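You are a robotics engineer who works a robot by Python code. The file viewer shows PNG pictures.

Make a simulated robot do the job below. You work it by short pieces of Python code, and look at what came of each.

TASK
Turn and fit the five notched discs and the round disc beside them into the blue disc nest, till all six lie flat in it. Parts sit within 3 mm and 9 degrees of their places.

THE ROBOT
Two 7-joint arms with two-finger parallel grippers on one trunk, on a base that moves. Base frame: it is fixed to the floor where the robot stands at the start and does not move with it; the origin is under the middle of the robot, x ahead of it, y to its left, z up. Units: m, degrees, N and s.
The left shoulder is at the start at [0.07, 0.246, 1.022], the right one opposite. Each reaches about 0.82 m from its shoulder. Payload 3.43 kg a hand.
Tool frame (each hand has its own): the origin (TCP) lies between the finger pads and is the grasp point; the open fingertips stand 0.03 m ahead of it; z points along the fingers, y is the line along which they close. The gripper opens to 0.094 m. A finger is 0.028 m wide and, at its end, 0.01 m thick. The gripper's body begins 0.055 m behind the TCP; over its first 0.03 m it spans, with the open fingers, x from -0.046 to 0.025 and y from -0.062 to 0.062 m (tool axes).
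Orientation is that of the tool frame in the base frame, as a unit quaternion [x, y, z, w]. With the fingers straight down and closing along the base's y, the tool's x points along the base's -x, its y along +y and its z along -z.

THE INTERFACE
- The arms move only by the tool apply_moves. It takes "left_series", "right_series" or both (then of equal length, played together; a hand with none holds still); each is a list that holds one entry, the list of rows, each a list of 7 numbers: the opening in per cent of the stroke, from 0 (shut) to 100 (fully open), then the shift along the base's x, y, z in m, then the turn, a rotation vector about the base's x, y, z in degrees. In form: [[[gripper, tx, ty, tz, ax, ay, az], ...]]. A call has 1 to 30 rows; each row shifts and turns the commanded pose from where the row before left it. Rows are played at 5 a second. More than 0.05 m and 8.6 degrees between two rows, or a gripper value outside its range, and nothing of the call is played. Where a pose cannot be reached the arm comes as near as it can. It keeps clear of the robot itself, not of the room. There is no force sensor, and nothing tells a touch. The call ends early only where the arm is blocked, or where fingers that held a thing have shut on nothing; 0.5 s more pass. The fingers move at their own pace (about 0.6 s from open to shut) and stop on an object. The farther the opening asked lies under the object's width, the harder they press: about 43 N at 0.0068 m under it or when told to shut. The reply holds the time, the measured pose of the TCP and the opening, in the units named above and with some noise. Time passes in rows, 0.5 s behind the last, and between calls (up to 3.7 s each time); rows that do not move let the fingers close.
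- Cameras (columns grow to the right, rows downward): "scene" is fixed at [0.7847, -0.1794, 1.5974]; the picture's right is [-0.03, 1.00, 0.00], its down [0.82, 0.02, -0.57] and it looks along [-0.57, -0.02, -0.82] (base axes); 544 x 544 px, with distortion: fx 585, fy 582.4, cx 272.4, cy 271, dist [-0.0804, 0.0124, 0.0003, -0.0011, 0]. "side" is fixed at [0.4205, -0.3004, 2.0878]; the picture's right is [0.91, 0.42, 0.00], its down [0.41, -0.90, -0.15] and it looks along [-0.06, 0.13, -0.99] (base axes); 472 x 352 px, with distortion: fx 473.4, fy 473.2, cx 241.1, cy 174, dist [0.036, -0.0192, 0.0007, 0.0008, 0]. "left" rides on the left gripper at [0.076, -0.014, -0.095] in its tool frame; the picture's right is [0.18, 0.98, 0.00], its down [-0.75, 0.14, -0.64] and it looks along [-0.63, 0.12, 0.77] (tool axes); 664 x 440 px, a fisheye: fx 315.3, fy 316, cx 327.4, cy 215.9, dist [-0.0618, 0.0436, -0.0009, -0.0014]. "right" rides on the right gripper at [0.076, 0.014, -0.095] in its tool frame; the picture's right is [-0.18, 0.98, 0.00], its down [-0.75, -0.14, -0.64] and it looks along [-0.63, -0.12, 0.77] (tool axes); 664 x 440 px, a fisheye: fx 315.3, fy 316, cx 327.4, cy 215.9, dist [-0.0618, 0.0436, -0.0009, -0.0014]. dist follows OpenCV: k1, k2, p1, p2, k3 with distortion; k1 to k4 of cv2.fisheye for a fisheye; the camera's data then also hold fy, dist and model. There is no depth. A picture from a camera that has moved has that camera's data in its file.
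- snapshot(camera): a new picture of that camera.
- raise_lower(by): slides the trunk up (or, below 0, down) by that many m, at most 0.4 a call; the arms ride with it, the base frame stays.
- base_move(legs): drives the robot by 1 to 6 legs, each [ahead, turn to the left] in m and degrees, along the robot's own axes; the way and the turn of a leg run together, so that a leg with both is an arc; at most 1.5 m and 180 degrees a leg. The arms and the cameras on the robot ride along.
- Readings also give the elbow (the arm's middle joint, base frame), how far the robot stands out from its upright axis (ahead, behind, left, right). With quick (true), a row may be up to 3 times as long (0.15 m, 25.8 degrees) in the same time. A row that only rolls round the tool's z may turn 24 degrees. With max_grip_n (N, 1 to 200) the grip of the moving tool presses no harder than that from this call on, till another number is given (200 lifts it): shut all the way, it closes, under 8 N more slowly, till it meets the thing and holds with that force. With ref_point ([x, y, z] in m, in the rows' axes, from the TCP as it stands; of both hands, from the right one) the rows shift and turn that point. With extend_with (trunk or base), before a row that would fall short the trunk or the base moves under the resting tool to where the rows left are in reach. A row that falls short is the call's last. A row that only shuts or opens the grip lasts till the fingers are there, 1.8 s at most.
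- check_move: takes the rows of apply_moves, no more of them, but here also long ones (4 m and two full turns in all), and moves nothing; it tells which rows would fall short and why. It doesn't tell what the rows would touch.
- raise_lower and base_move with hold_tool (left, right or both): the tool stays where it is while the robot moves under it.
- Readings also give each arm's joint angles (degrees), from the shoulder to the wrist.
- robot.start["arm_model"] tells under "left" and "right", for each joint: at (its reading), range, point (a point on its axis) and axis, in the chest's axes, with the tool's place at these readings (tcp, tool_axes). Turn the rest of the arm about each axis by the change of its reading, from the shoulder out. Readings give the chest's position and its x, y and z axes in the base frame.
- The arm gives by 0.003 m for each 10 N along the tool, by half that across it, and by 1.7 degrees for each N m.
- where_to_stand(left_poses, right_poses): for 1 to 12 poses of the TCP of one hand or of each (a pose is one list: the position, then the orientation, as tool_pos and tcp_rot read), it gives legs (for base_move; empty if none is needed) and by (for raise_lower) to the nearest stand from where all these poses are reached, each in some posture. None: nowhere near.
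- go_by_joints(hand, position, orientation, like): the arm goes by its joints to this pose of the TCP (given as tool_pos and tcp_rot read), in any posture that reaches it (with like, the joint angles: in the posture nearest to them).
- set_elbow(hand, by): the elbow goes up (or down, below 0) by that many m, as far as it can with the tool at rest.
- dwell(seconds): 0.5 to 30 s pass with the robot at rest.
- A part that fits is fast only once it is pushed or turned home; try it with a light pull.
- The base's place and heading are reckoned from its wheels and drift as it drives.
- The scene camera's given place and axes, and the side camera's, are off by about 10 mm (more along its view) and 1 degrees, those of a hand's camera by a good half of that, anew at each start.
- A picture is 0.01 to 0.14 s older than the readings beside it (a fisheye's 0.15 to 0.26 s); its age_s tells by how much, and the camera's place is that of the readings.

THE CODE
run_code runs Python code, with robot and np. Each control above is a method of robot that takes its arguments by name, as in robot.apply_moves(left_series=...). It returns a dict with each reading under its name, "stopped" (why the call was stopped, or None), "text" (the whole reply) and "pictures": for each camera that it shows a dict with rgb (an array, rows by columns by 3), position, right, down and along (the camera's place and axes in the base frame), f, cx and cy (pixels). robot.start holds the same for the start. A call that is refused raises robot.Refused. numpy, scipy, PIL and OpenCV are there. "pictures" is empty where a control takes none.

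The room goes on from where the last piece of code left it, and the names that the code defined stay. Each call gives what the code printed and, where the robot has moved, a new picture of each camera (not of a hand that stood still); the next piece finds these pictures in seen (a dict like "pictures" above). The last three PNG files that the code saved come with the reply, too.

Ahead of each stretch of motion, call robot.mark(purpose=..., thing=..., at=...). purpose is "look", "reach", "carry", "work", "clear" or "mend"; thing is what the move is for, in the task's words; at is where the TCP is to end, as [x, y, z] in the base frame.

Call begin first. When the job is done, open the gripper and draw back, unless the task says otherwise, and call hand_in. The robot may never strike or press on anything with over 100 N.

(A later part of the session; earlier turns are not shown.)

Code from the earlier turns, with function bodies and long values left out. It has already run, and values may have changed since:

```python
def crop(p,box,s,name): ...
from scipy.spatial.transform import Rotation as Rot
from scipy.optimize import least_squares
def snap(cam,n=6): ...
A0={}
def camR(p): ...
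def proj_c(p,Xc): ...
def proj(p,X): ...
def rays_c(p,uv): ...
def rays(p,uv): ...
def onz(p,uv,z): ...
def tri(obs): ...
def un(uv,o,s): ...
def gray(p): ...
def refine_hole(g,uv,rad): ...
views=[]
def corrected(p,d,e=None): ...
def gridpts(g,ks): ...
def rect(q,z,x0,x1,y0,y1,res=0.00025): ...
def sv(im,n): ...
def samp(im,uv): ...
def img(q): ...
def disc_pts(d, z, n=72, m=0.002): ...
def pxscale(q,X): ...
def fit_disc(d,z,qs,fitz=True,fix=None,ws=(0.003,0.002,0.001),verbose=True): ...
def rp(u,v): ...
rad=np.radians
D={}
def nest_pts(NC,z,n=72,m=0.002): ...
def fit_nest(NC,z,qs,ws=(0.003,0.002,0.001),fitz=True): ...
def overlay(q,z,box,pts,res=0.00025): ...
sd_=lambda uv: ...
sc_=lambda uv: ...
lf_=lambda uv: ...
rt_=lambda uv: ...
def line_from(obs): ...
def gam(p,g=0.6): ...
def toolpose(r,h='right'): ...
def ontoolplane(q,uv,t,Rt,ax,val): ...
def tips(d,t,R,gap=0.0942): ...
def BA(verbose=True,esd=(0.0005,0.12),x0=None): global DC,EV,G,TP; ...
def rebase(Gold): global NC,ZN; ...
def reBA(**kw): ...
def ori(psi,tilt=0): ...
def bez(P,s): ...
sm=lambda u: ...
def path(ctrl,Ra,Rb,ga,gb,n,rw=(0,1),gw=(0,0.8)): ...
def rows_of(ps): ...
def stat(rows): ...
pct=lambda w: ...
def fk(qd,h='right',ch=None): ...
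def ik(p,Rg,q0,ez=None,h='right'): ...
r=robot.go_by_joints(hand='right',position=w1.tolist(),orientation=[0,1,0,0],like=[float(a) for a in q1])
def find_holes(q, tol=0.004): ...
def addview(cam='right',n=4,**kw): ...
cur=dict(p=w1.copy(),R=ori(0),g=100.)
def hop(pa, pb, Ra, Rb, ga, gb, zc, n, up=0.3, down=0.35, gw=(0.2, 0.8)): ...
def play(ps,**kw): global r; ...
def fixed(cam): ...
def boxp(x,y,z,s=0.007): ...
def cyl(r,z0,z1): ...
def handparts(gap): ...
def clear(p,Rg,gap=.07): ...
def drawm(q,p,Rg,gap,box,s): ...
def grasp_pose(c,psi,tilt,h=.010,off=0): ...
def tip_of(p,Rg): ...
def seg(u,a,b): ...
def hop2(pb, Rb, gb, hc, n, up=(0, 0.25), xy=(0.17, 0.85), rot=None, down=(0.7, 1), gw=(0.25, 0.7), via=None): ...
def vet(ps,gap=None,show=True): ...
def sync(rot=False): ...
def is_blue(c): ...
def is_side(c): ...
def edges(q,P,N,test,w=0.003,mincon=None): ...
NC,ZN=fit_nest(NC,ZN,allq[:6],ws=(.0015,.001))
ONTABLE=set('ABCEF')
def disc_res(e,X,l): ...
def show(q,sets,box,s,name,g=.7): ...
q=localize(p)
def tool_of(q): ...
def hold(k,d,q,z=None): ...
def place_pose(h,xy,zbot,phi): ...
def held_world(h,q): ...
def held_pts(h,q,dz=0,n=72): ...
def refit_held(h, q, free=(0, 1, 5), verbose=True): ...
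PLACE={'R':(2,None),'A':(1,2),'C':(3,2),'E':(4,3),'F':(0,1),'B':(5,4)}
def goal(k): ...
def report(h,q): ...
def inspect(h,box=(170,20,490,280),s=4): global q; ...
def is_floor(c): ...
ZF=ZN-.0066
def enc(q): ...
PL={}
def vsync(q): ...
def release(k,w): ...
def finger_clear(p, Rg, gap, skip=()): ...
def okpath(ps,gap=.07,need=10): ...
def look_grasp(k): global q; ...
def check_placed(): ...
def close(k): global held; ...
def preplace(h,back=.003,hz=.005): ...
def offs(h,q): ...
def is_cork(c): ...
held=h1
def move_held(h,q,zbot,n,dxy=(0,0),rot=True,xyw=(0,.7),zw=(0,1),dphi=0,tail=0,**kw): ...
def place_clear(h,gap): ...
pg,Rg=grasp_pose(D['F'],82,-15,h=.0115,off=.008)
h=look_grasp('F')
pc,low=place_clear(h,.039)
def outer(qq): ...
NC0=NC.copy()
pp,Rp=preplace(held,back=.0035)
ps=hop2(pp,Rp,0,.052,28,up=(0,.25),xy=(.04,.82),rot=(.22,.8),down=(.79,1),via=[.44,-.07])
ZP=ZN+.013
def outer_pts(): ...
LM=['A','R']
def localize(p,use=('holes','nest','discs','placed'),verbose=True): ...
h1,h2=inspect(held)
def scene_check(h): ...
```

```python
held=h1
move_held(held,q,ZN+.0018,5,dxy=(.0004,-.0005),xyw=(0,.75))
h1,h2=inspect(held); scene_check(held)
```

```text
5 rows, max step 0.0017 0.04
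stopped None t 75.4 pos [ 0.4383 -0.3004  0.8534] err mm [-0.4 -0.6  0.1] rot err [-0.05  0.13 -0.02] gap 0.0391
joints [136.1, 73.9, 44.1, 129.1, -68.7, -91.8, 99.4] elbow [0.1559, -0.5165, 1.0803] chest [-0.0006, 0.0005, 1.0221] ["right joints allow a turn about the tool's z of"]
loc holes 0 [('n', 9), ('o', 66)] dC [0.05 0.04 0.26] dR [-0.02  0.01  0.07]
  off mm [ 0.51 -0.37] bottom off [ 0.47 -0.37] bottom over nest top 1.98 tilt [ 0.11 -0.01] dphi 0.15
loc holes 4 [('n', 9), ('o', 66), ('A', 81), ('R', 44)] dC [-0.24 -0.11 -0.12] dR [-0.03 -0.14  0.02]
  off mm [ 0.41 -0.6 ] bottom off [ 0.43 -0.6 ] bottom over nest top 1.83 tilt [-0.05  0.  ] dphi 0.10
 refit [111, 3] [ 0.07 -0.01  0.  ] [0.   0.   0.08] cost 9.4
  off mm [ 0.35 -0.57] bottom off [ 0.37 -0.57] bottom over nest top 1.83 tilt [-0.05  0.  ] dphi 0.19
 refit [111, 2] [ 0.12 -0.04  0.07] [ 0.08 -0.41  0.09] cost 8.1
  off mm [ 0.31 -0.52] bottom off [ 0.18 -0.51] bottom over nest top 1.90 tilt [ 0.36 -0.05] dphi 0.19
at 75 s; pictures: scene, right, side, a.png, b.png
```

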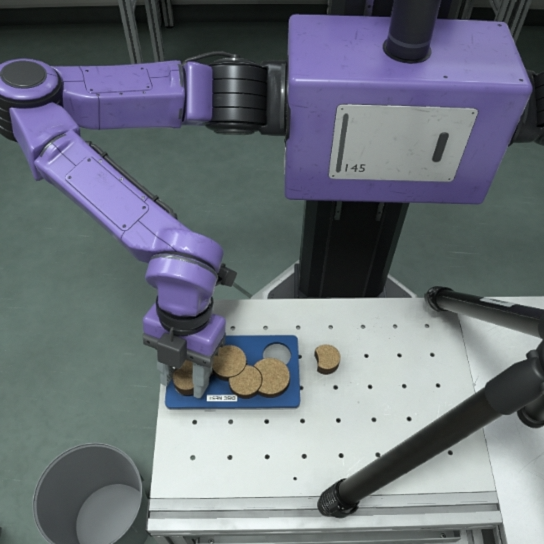

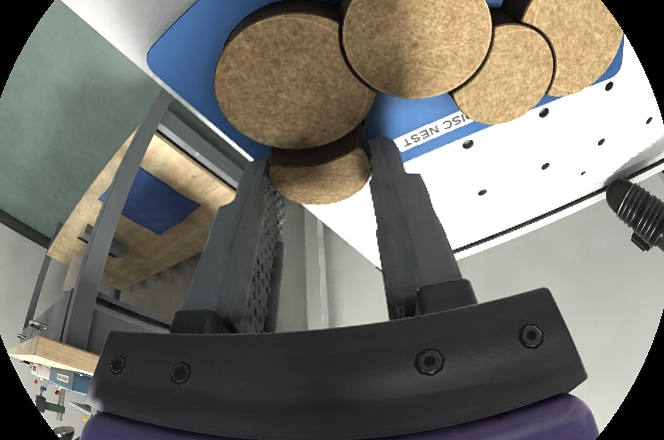

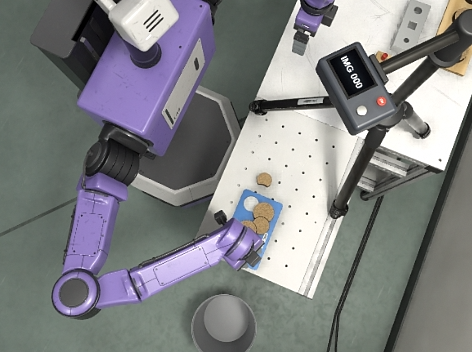

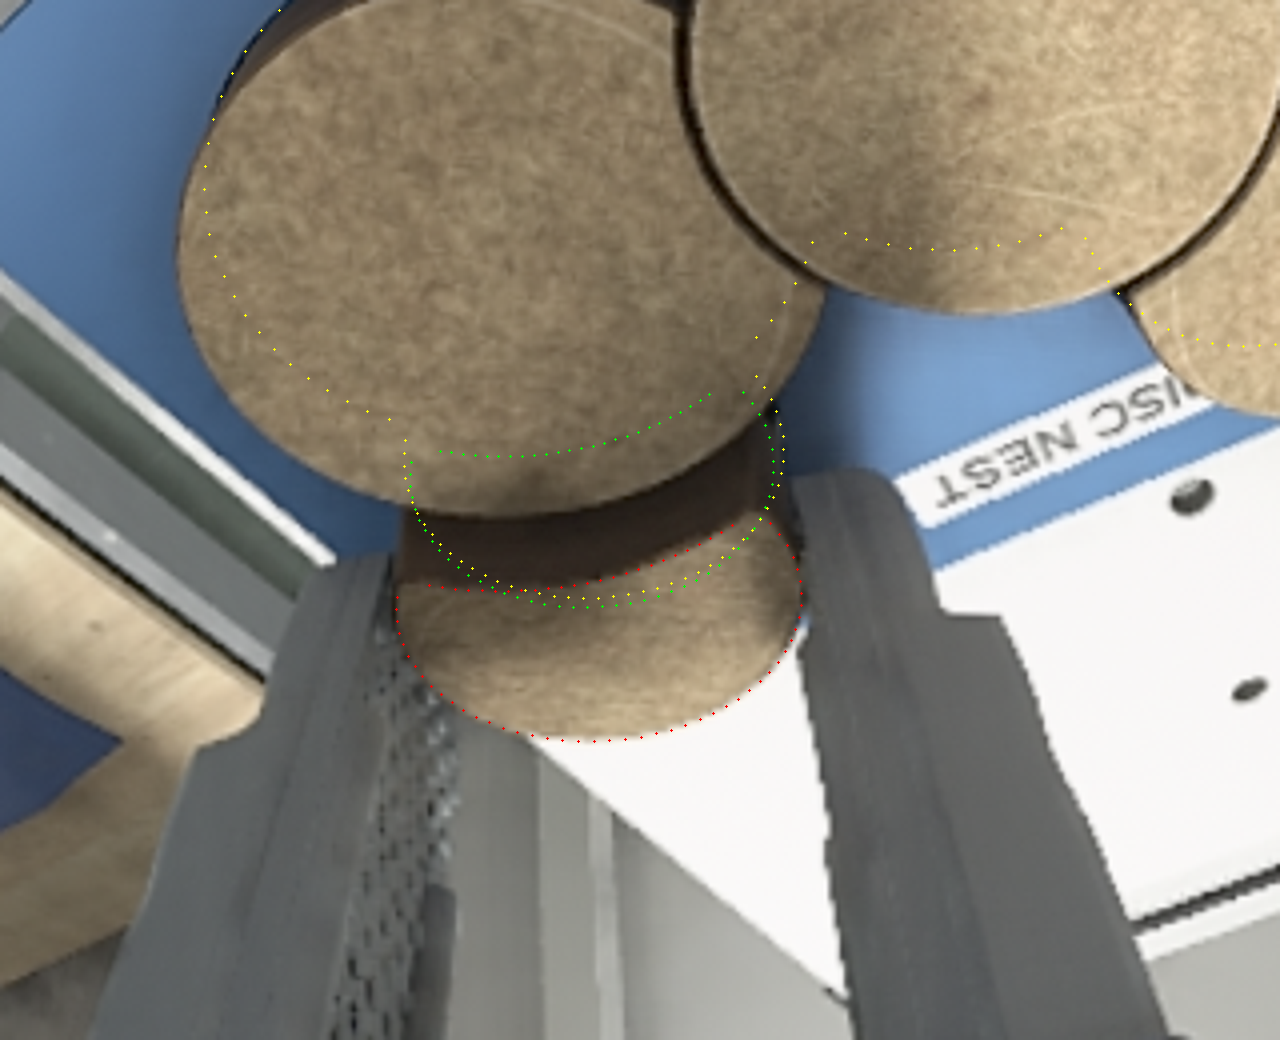

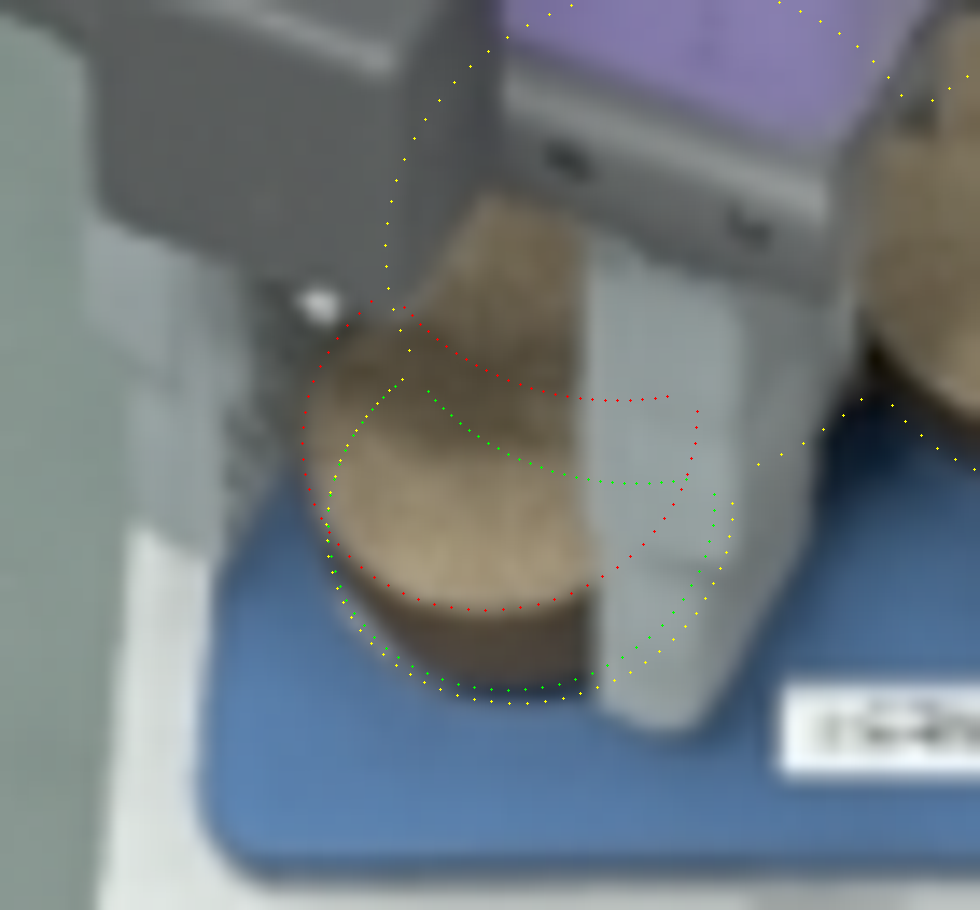

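```python
move_held(held,q,ZF+.0002,6,dxy=(.0001,-.00035),xyw=(0,.3),zw=(.05,1))
h1,h2=inspect(held); scene_check(held)
```

```text
6 rows, max step 0.0021 0.07
stopped None t 76.7 pos [ 0.4361 -0.3008  0.8457] err mm [-2.3 -1.1  0.6] rot err [-0.14  0.01 -0.39] gap 0.0391
joints [133.5, 74.1, 45.3, 129.3, -70.3, -91.4, 100.3] elbow [0.1585, -0.5187, 1.0736] chest [-0.0006, 0.0004, 1.0219] ["right joints allow a turn about the tool's z of"]
loc holes 0 [('n', 14), ('o', 66)] dC [ 0.21 -0.74 -0.32] dR [-0.06 -0.01 -0.02]
  off mm [-0.09  0.22] bottom off [-0.11  0.18] bottom over nest top -6.11 tilt [0.06 0.12] dphi -0.40
loc holes 3 [('n', 13), ('o', 65), ('A', 81), ('R', 42)] dC [ 0.21 -1.75 -0.35] dR [ 0.12 -0.02  0.16]
  off mm [ 0.07 -0.3 ] bottom off [ 0.05 -0.28] bottom over nest top -6.26 tilt [ 0.04 -0.05] dphi -0.22
 refit [89] [0.01 0.   0.  ] [0.   0.   0.15] cost 6.7
  off mm [ 0.05 -0.3 ] bottom off [ 0.04 -0.28] bottom over nest top -6.26 tilt [ 0.04 -0.05] dphi -0.07
 refit [91] [-0.4   0.06 -0.37] [ 0.57  0.49 -0.29] cost 6.3
  off mm [ 0.42 -0.49] bottom off [ 0.51 -0.71] bottom over nest top -6.63 tilt [-0.24  0.65] dphi -0.51
at 77 s; pictures: scene, right, side, a.png, b.png
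```

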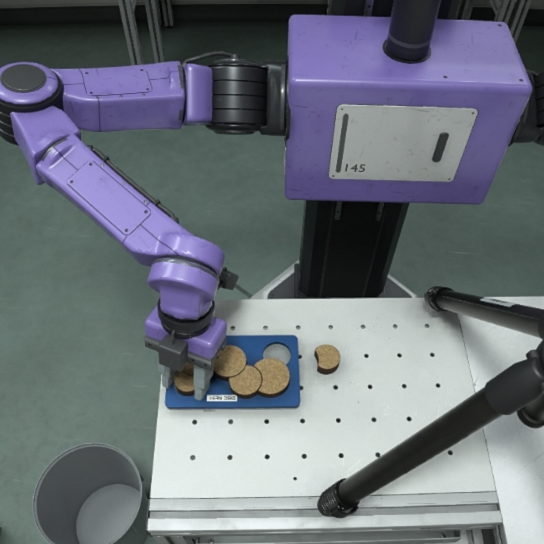

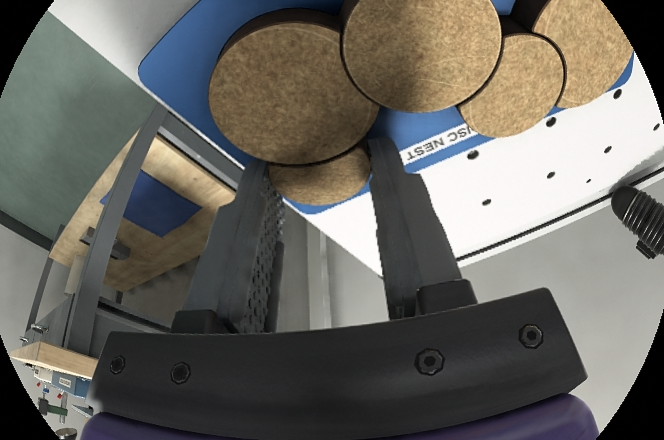

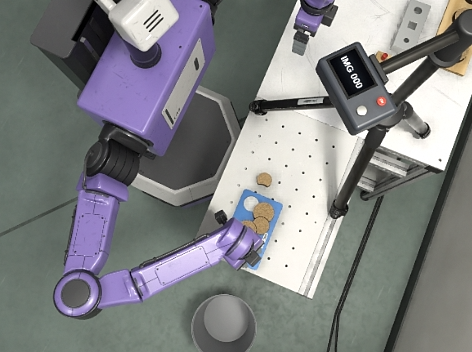

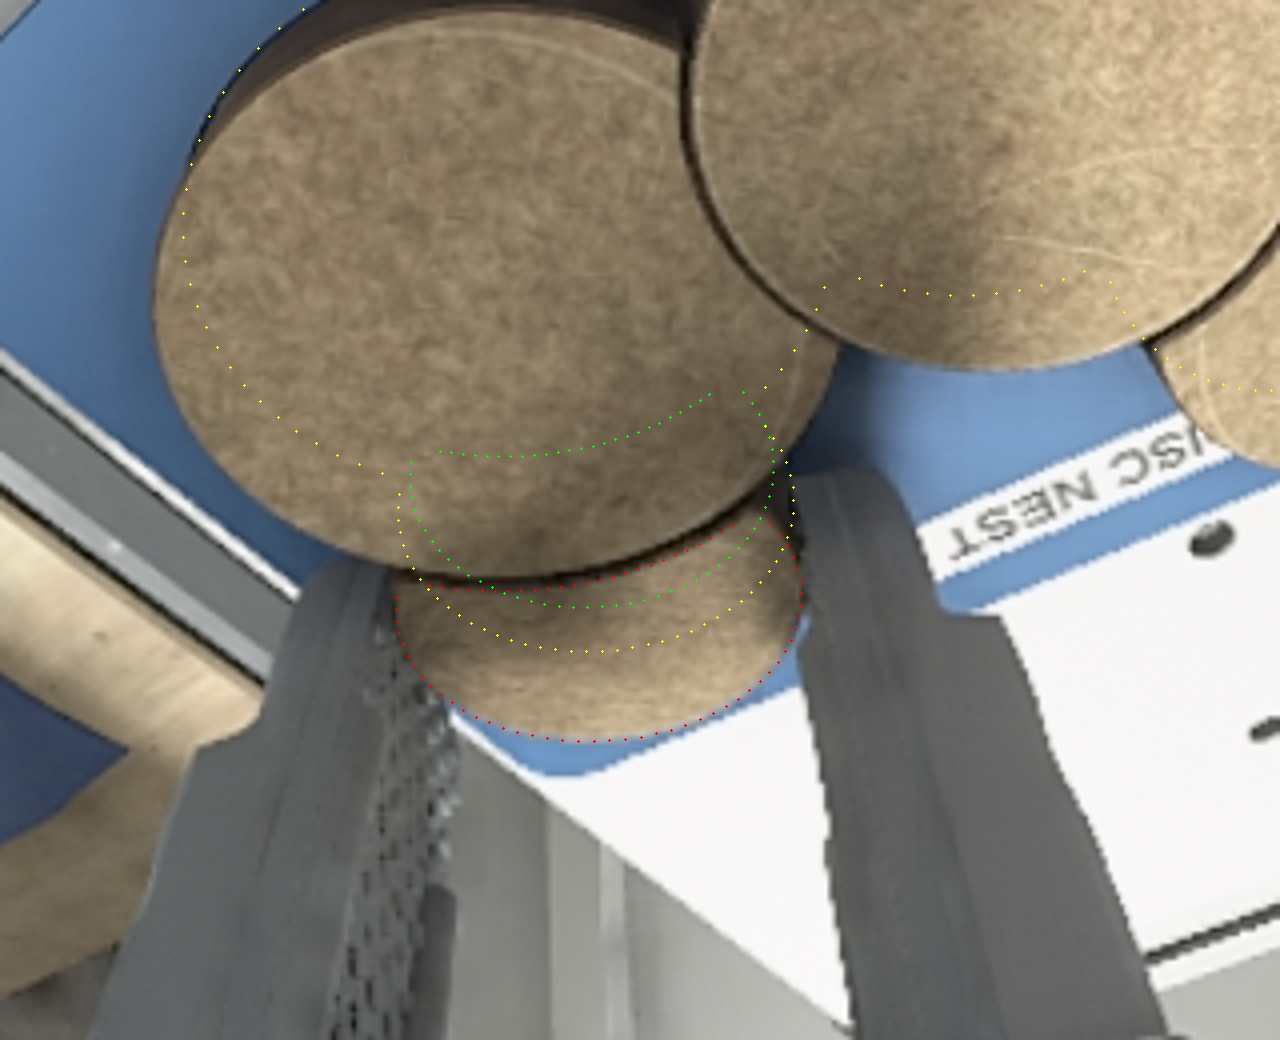

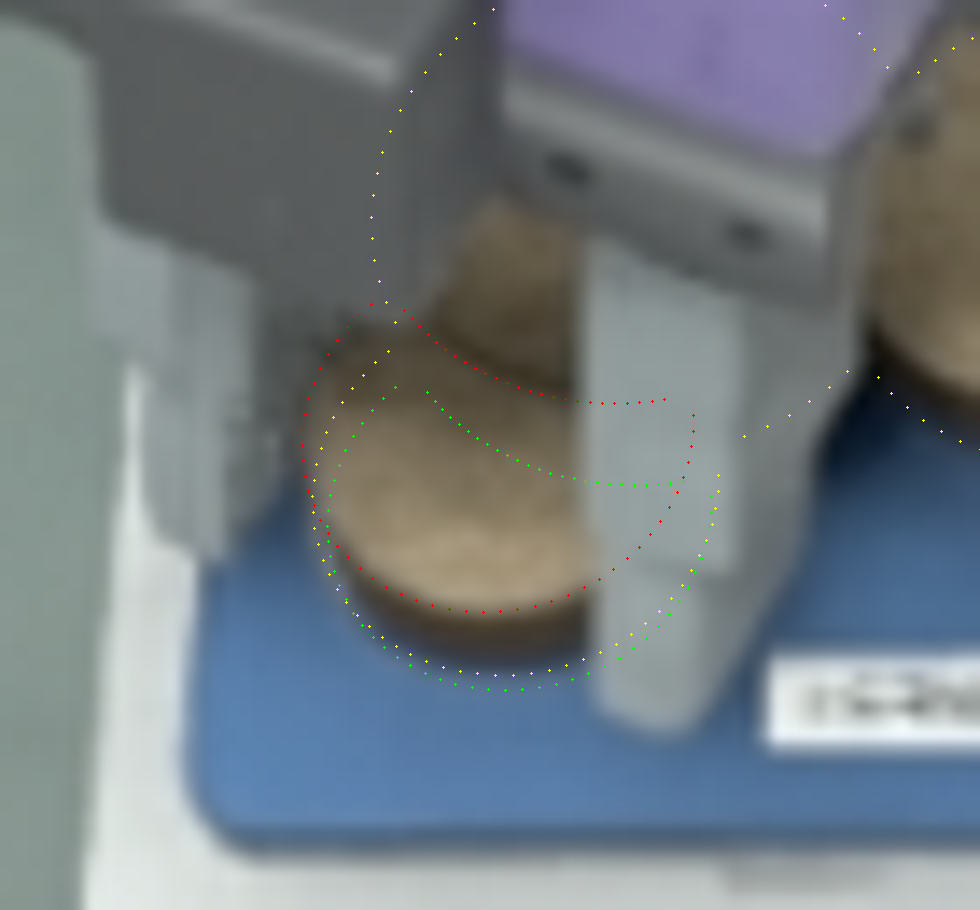

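```python
release('F',.050)
pg,Rg=grasp_pose(D['B'],-65,0,h=.011,off=-.0055)
hh=dict(k='B',d=D['B'],X=Rg.inv().apply(np.r_[D['B'][:2],G[2]+.02]-pg),Rd=Rg.inv()*Rot.from_euler('z',D['B'][3]))
print(finger_clear(pg,Rg,.054),place_clear(hh,.0394))
P=np.array([[x,y,TP[2]] for x in(-.014,.014) for y in(-.039,.039)]); print((pg+Rg.apply(P)).round(3))
ps=hop2(pg,Rg,pct(.054),.048,19,up=(0,.25),xy=(.18,.78),down=(.68,1),gw=(.3,.45))
if okpath(ps,.054):
    robot.mark(purpose='reach',thing='notched disc',at=pg.tolist()); play(ps)
    LM=[]; h=look_grasp('B'); check_placed(); print(place_clear(h,.0394))
for c in('scene','side'): print(c,outer(fixed(c)))
```

```text
1 rows, max step 0.0 0.0
stopped None t 77.3 pos [ 0.4363 -0.3008  0.8455] err mm [-2.1 -1.1  0.3] rot err [-0.19 -0.03 -0.17] gap 0.0503
joints [133.5, 74.0, 45.3, 129.3, -70.3, -91.3, 100.3] elbow [0.1585, -0.5187, 1.0736] chest [-0.0006, 0.0005, 1.0219] ["right joints allow a turn about the tool's z of"]
{'B': np.float64(7.3)} ({'R': 14.1, 'A': 56.6, 'C': 15.7, 'E': 4.3, 'F': 82.0}, np.float64(4.4))
[[ 0.363 -0.126  0.812]
 [ 0.433 -0.093  0.812]
 [ 0.351 -0.101  0.812]
 [ 0.422 -0.068  0.812]]
tripod 53 every row is in reach
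19 rows, max step 0.0272 5.17
stopped None t 81.6 pos [ 0.3907 -0.0964  0.8386] err mm [-1.4  0.8 -0.3] rot err [-0.32  0.34 -0.09] gap 0.0532
joints [132.2, 29.9, 50.0, 122.3, -44.6, -71.3, 157.1] elbow [0.2785, -0.3724, 1.1855] chest [-0.0006, 0.0005, 1.022] ["right joints allow a turn about the tool's z of"]
loc holes 6 [('n', 71), ('o', 46), ('B', 68)] dC [-1.05  1.01  0.42] dR [-0.02 -0.09  0.03]
 refit [115, 38] [-0.06 -0.02  0.  ] [0.   0.   0.07] cost 12.7
disc top in tool [-6.52  0.2  17.22] tip over board 0.01
R off [-0.38 -0.46] 
A off [-0.64 -0.08] 2.1
C off [ 0.88 -0.68] -0.8
E off [0.35 0.43] -0.3
F off [0.04 0.49] 0.0
({'R': 14.0, 'A': 56.3, 'C': 16.5, 'E': 5.4, 'F': 82.1}, np.float64(3.2))
scene {'+x': (34, 57.94, 3.5), '-x': (40, 55.04, -3.5), '+y': (36, 97.69, -4.1), '-y': (40, 91.93, 1.4)}
side {'+x': (30, 58.2, 1.9), '-x': (14, 56.34, -8.1), '+y': (23, 97.85, -12.1), '-y': (40, 92.78, 6.0)}
at 82 s; pictures: scene, right, side, a.png
```

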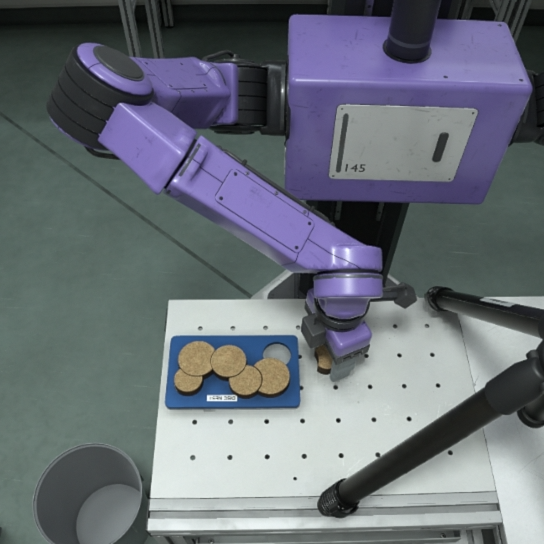

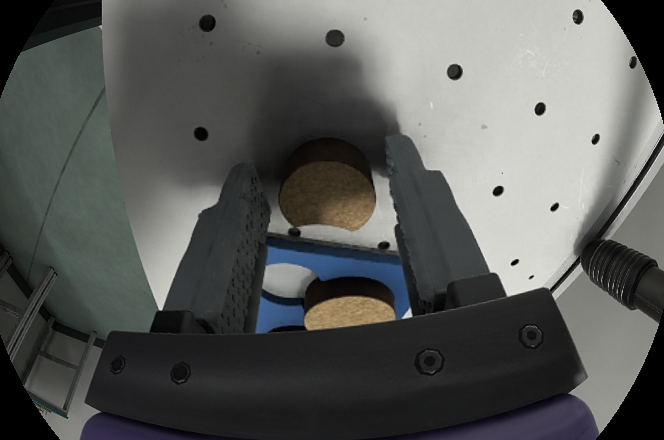

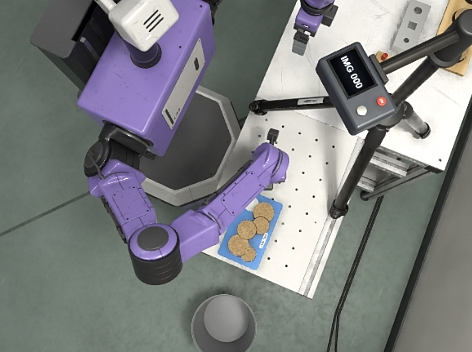

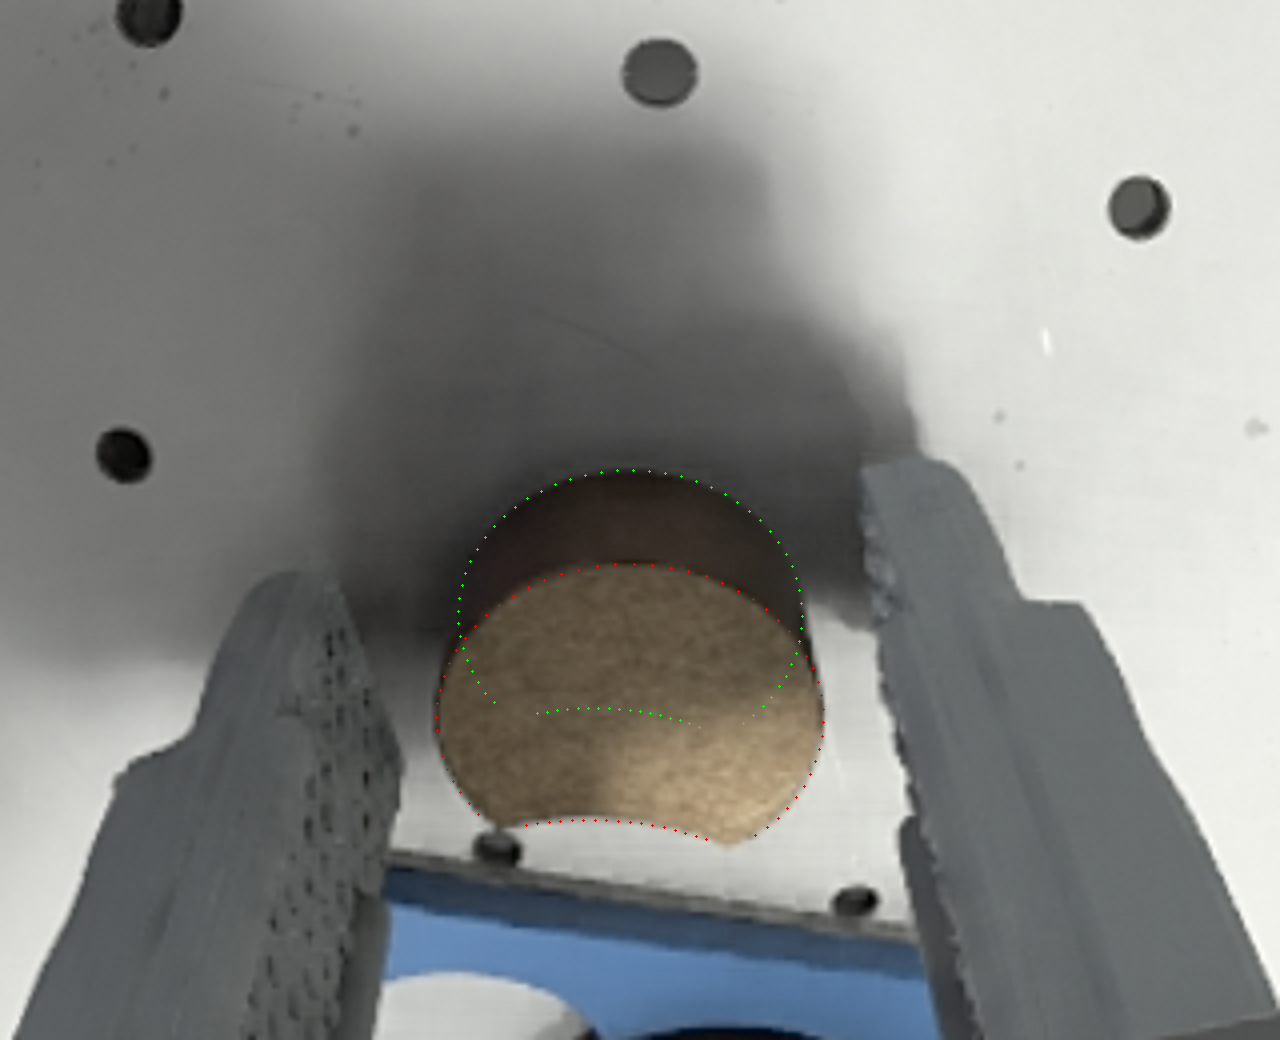

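```python
close('B'); print(place_clear(held,.0394))
pp,Rp=preplace(held,back=.003)
ps=hop2(pp,Rp,0,.045,19,up=(0,.25),xy=(.15,.76),rot=(.13,.76),down=(.72,1))
if .037<r['right_finger_gap']<.042 and okpath(ps,.04):
    robot.mark(purpose='carry',thing='notched disc',at=pp.tolist()); play(ps)
    h1,h2=inspect(held); scene_check(held)
```

```text
1 rows, max step 0.0 0.0
stopped None t 83.0 pos [ 0.391  -0.0963  0.8383] err mm [-0.5 -0.1  0.4] rot err [ 0.03  0.24 -0.06] gap 0.0391
joints [132.1, 29.9, 49.9, 122.2, -44.6, -71.2, 157.1] elbow [0.2785, -0.3724, 1.1855] chest [-0.0006, 0.0005, 1.022] ["right joints allow a turn about the tool's z of"]
loc holes 6 [('n', 42), ('o', 26)] dC [-1.22  0.22  0.15] dR [ 0.02 -0.13  0.01]
 refit [83, 34] [ 0.08 -0.47  0.  ] [0.   0.   0.03] cost 8.6
disc top in tool [-5.88 -0.16 16.62] tip over board 0.0094
({'R': 14.2, 'A': 56.7, 'C': 16.1, 'E': 4.6, 'F': 82.2}, np.float64(2.7))
tripod 52 every row is in reach
19 rows, max step 0.011 7.2
stopped None t 87.4 pos [ 0.3781 -0.1752  0.8558] err mm [-1.2 -1.6  2.6] rot err [-0.16  0.04 -0.21] gap 0.0391
joints [125.7, 54.4, 57.8, 130.7, -49.4, -90.7, 91.9] elbow [0.2319, -0.467, 1.1226] chest [0.0005, 0.0001, 1.0237] ["right joints allow a turn about the tool's z of"]
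loc holes 0 [('n', 53), ('o', 28)] dC [-0.81  0.26 -0.54] dR [-0.01  0.02 -0.12]
  off mm [-3.17  0.31] bottom off [-3.19  0.25] bottom over nest top 5.95 tilt [0.06 0.17] dphi -0.31
loc holes 18 [('n', 53), ('o', 27)] dC [-1.33 -0.33 -0.19] dR [0.11 0.03 0.01]
  off mm [-3.69  0.1 ] bottom off [-3.71  0.08] bottom over nest top 6.26 tilt [0.08 0.06] dphi -0.18
 refit [85, 33] [-0.1  0.2  0. ] [ 0.    0.   -0.19] cost 12.3
  off mm [-3.74  0.31] bottom off [-3.77  0.29] bottom over nest top 6.26 tilt [0.08 0.06] dphi -0.38
 refit [83, 33] [-0.02  0.21 -0.12] [-0.21  0.77 -1.16] cost 9.0
  off mm [-3.66  0.31] bottom off [-3.96  0.28] bottom over nest top 6.14 tilt [0.88 0.08] dphi -1.35
at 87 s; pictures: scene, right, side, a.png, b.png
```

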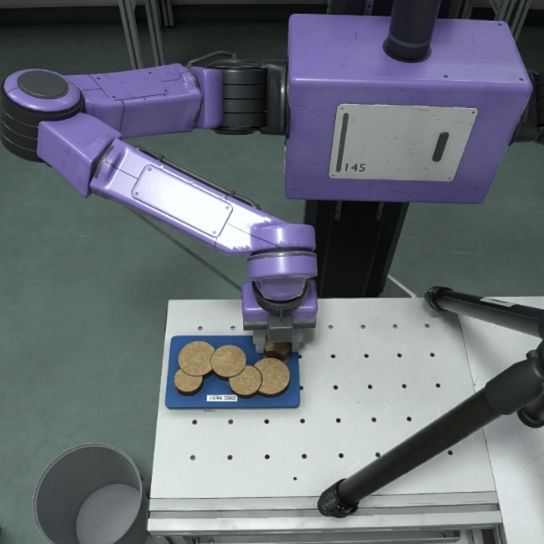

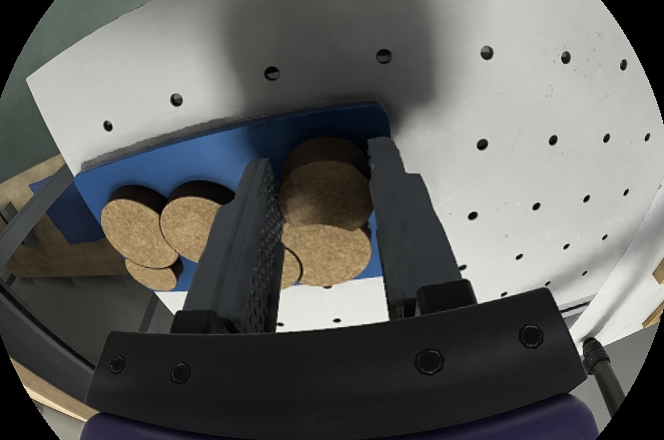

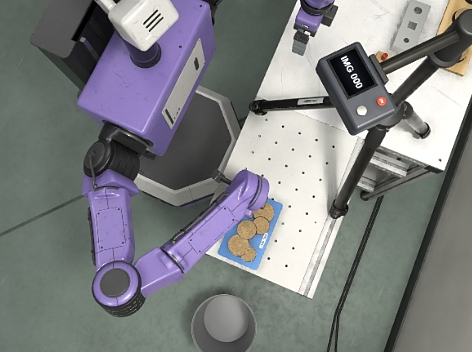

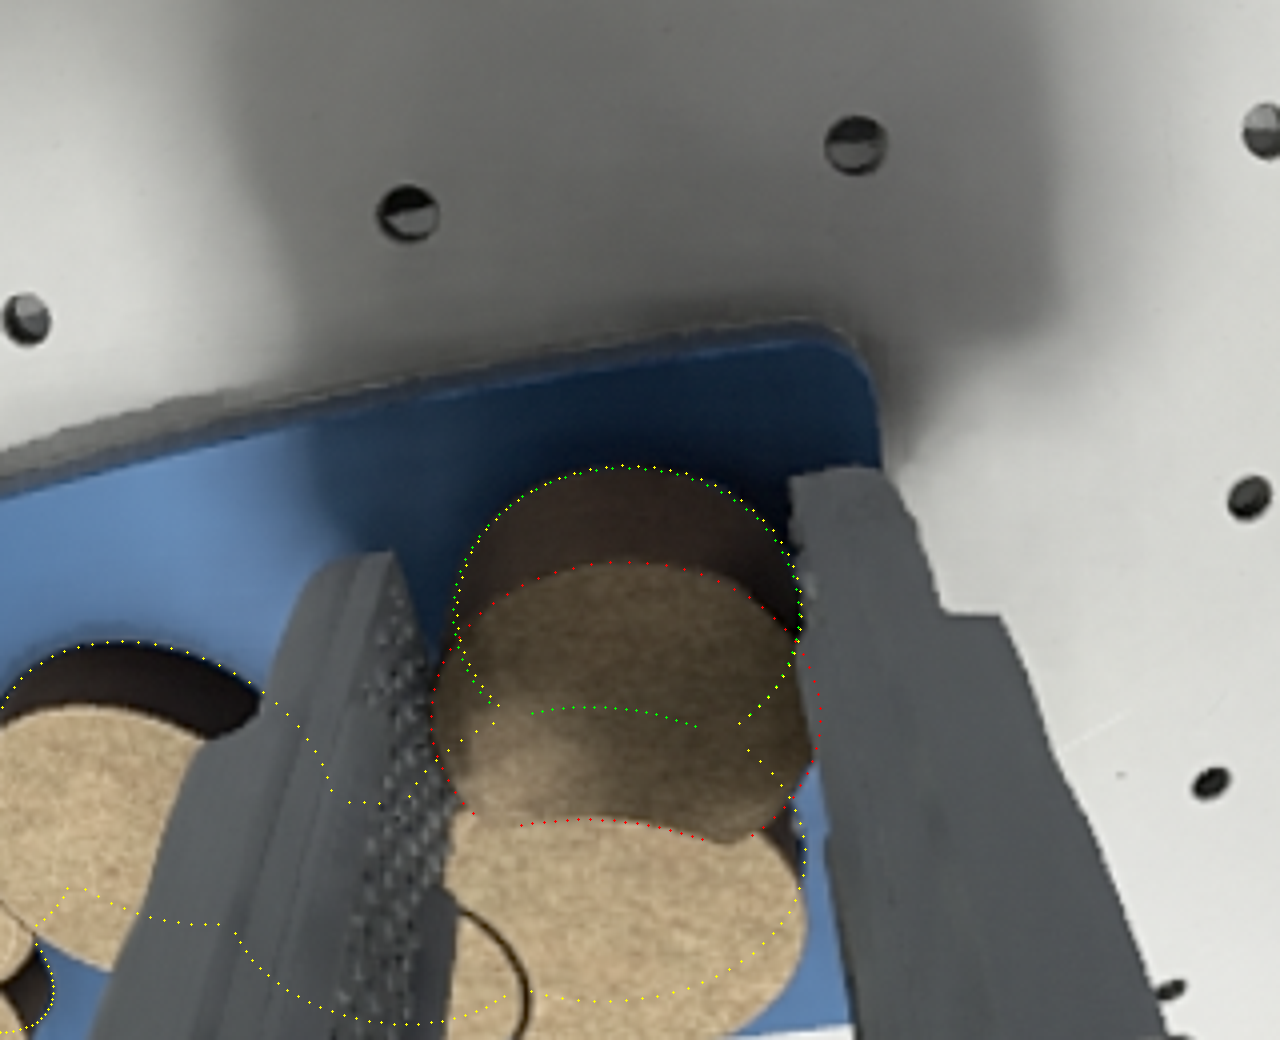

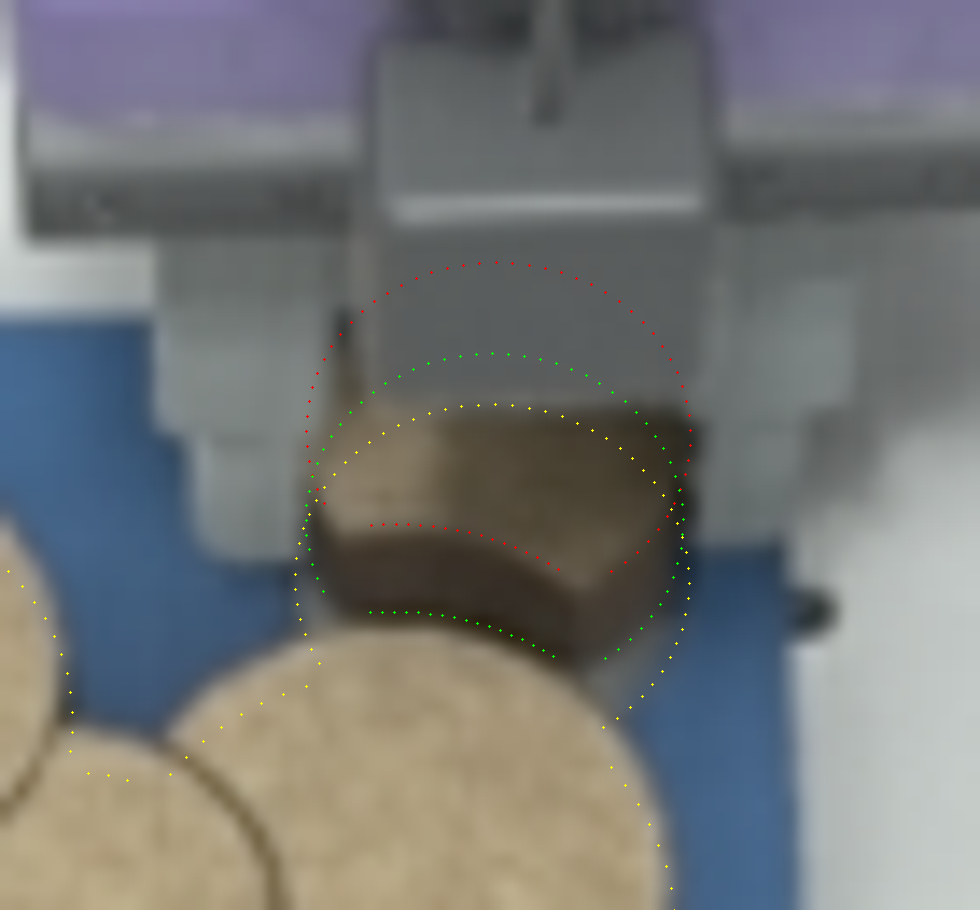

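```python
held=h1
move_held(held,q,ZN+.0025,5,dxy=(-.0005,-.0001),xyw=(0,.75))
h1,h2=inspect(held); scene_check(held)
```

```text
5 rows, max step 0.0016 0.15
stopped None t 88.8 pos [ 0.384  -0.1744  0.8519] err mm [2.2 0.2 1.2] rot err [-0.27  0.03  0.06] gap 0.0391
joints [124.8, 53.8, 57.6, 129.7, -50.2, -90.0, 90.8] elbow [0.2352, -0.4648, 1.1176] chest [0.0005, 0.0001, 1.0237] ["right joints allow a turn about the tool's z of"]
loc holes 0 [('n', 55), ('o', 29)] dC [ 0.19 -0.02  0.13] dR [-0.04 -0.08 -0.1 ]
  off mm [1.29 0.6 ] bottom off [1.28 0.54] bottom over nest top 2.15 tilt [0.03 0.16] dphi -0.00
loc holes 18 [('n', 54), ('o', 30)] dC [-0.35 -0.62  0.49] dR [ 0.08 -0.07  0.01]
  off mm [0.76 0.36] bottom off [0.74 0.35] bottom over nest top 2.48 tilt [0.04 0.04] dphi 0.11
 refit [82, 29] [ 0.07 -0.09  0.  ] [0.   0.   0.33] cost 10.5
  off mm [0.8  0.26] bottom off [0.78 0.24] bottom over nest top 2.48 tilt [0.04 0.04] dphi 0.44
 refit [82, 29] [ 0.13 -0.07 -0.05] [-0.41  0.52 -0.17] cost 8.0
  off mm [0.87 0.26] bottom off [0.64 0.15] bottom over nest top 2.43 tilt [0.64 0.33] dphi -0.06
at 89 s; pictures: scene, right, side, a.png, b.png
```

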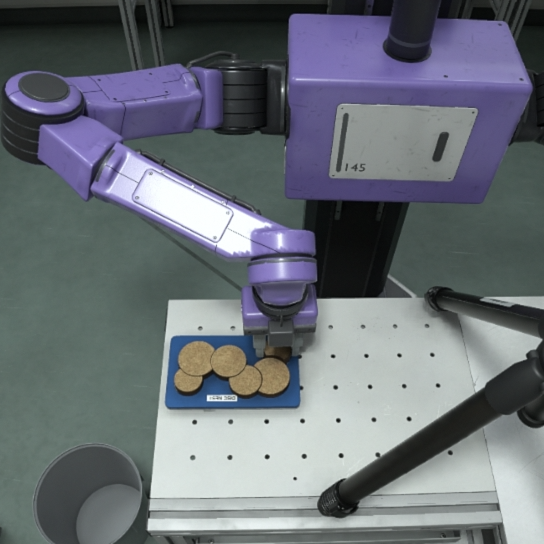

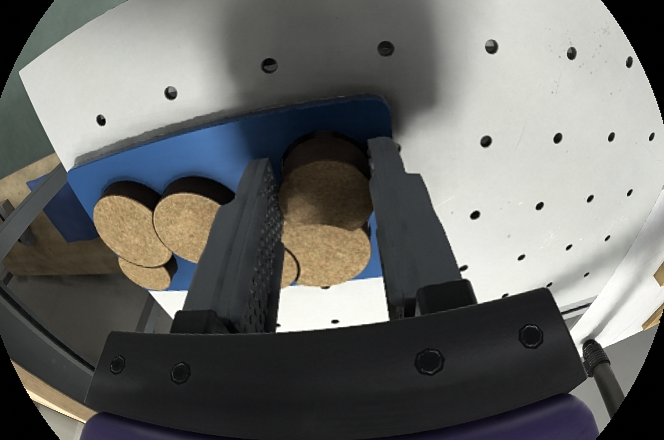

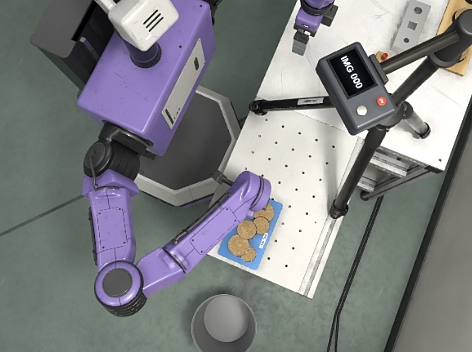

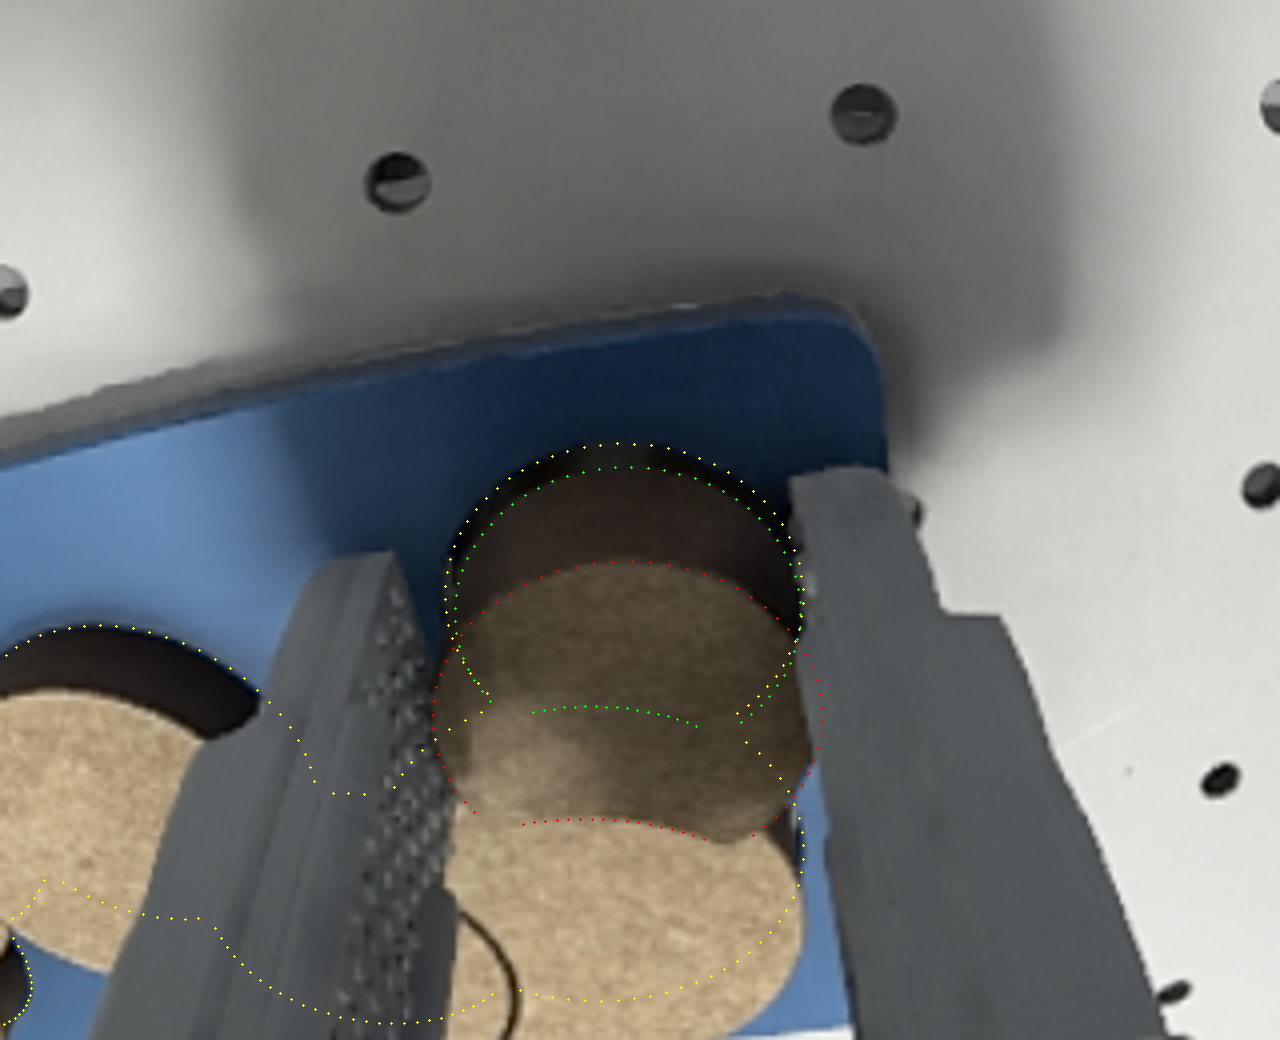

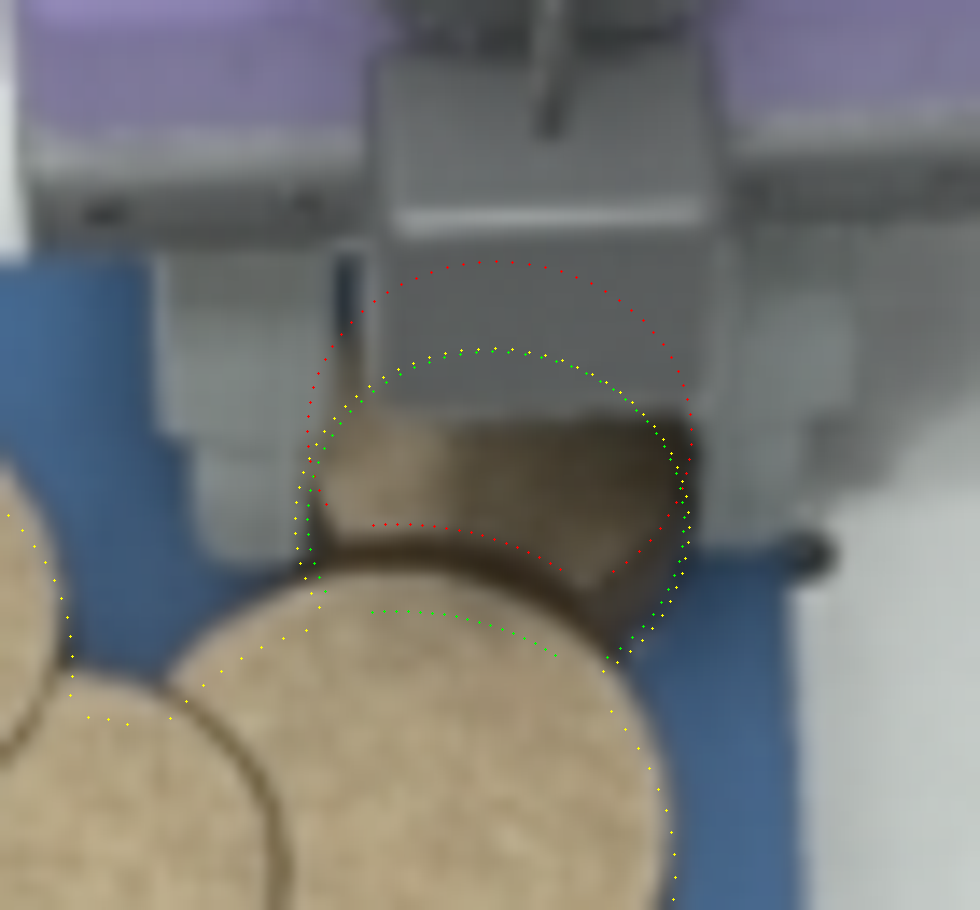

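```python
move_held(held,q,ZF+.0003,6,dxy=(-.00025,-.0001),xyw=(0,.3),zw=(.12,1))
h1,h2=inspect(held); scene_check(held)
```

```text
6 rows, max step 0.0025 0.07
stopped None t 90.2 pos [ 0.3821 -0.175   0.8432] err mm [ 0.1 -0.4  1.3] rot err [-0.27  0.03  0.17] gap 0.0391
joints [124.1, 53.9, 57.0, 130.1, -51.8, -89.0, 90.8] elbow [0.2348, -0.4667, 1.1171] chest [0.0005, 0.0001, 1.0236] ["right joints allow a turn about the tool's z of"]
loc holes 0 [('n', 55), ('o', 28)] dC [ 0.44 -1.32 -1.2 ] dR [-0.01  0.01 -0.18]
  off mm [-0.05 -0.16] bottom off [-0.08 -0.2 ] bottom over nest top -5.05 tilt [0.08 0.12] dphi -0.04
loc holes 15 [('n', 55), ('o', 28)] dC [-0.17 -1.88 -0.92] dR [ 0.07  0.01 -0.05]
  off mm [-0.63 -0.4 ] bottom off [-0.66 -0.42] bottom over nest top -4.78 tilt [0.08 0.04] dphi 0.09
 refit [78, 2] [ 0.21 -0.12  0.  ] [ 0.    0.   -2.19] cost 9.1
  off mm [-0.46 -0.57] bottom off [-0.48 -0.58] bottom over nest top -4.78 tilt [0.08 0.04] dphi -2.10
 refit [79, 3] [ 1.61  0.07 -1.89] [ 0.26 -2.04 -1.92] cost 6.7
  off mm [ 0.96 -0.7 ] bottom off [ 1.64 -0.8 ] bottom over nest top -6.67 tilt [-1.96  0.27] dphi -1.83
at 90 s; pictures: scene, right, side, a.png, b.png
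```

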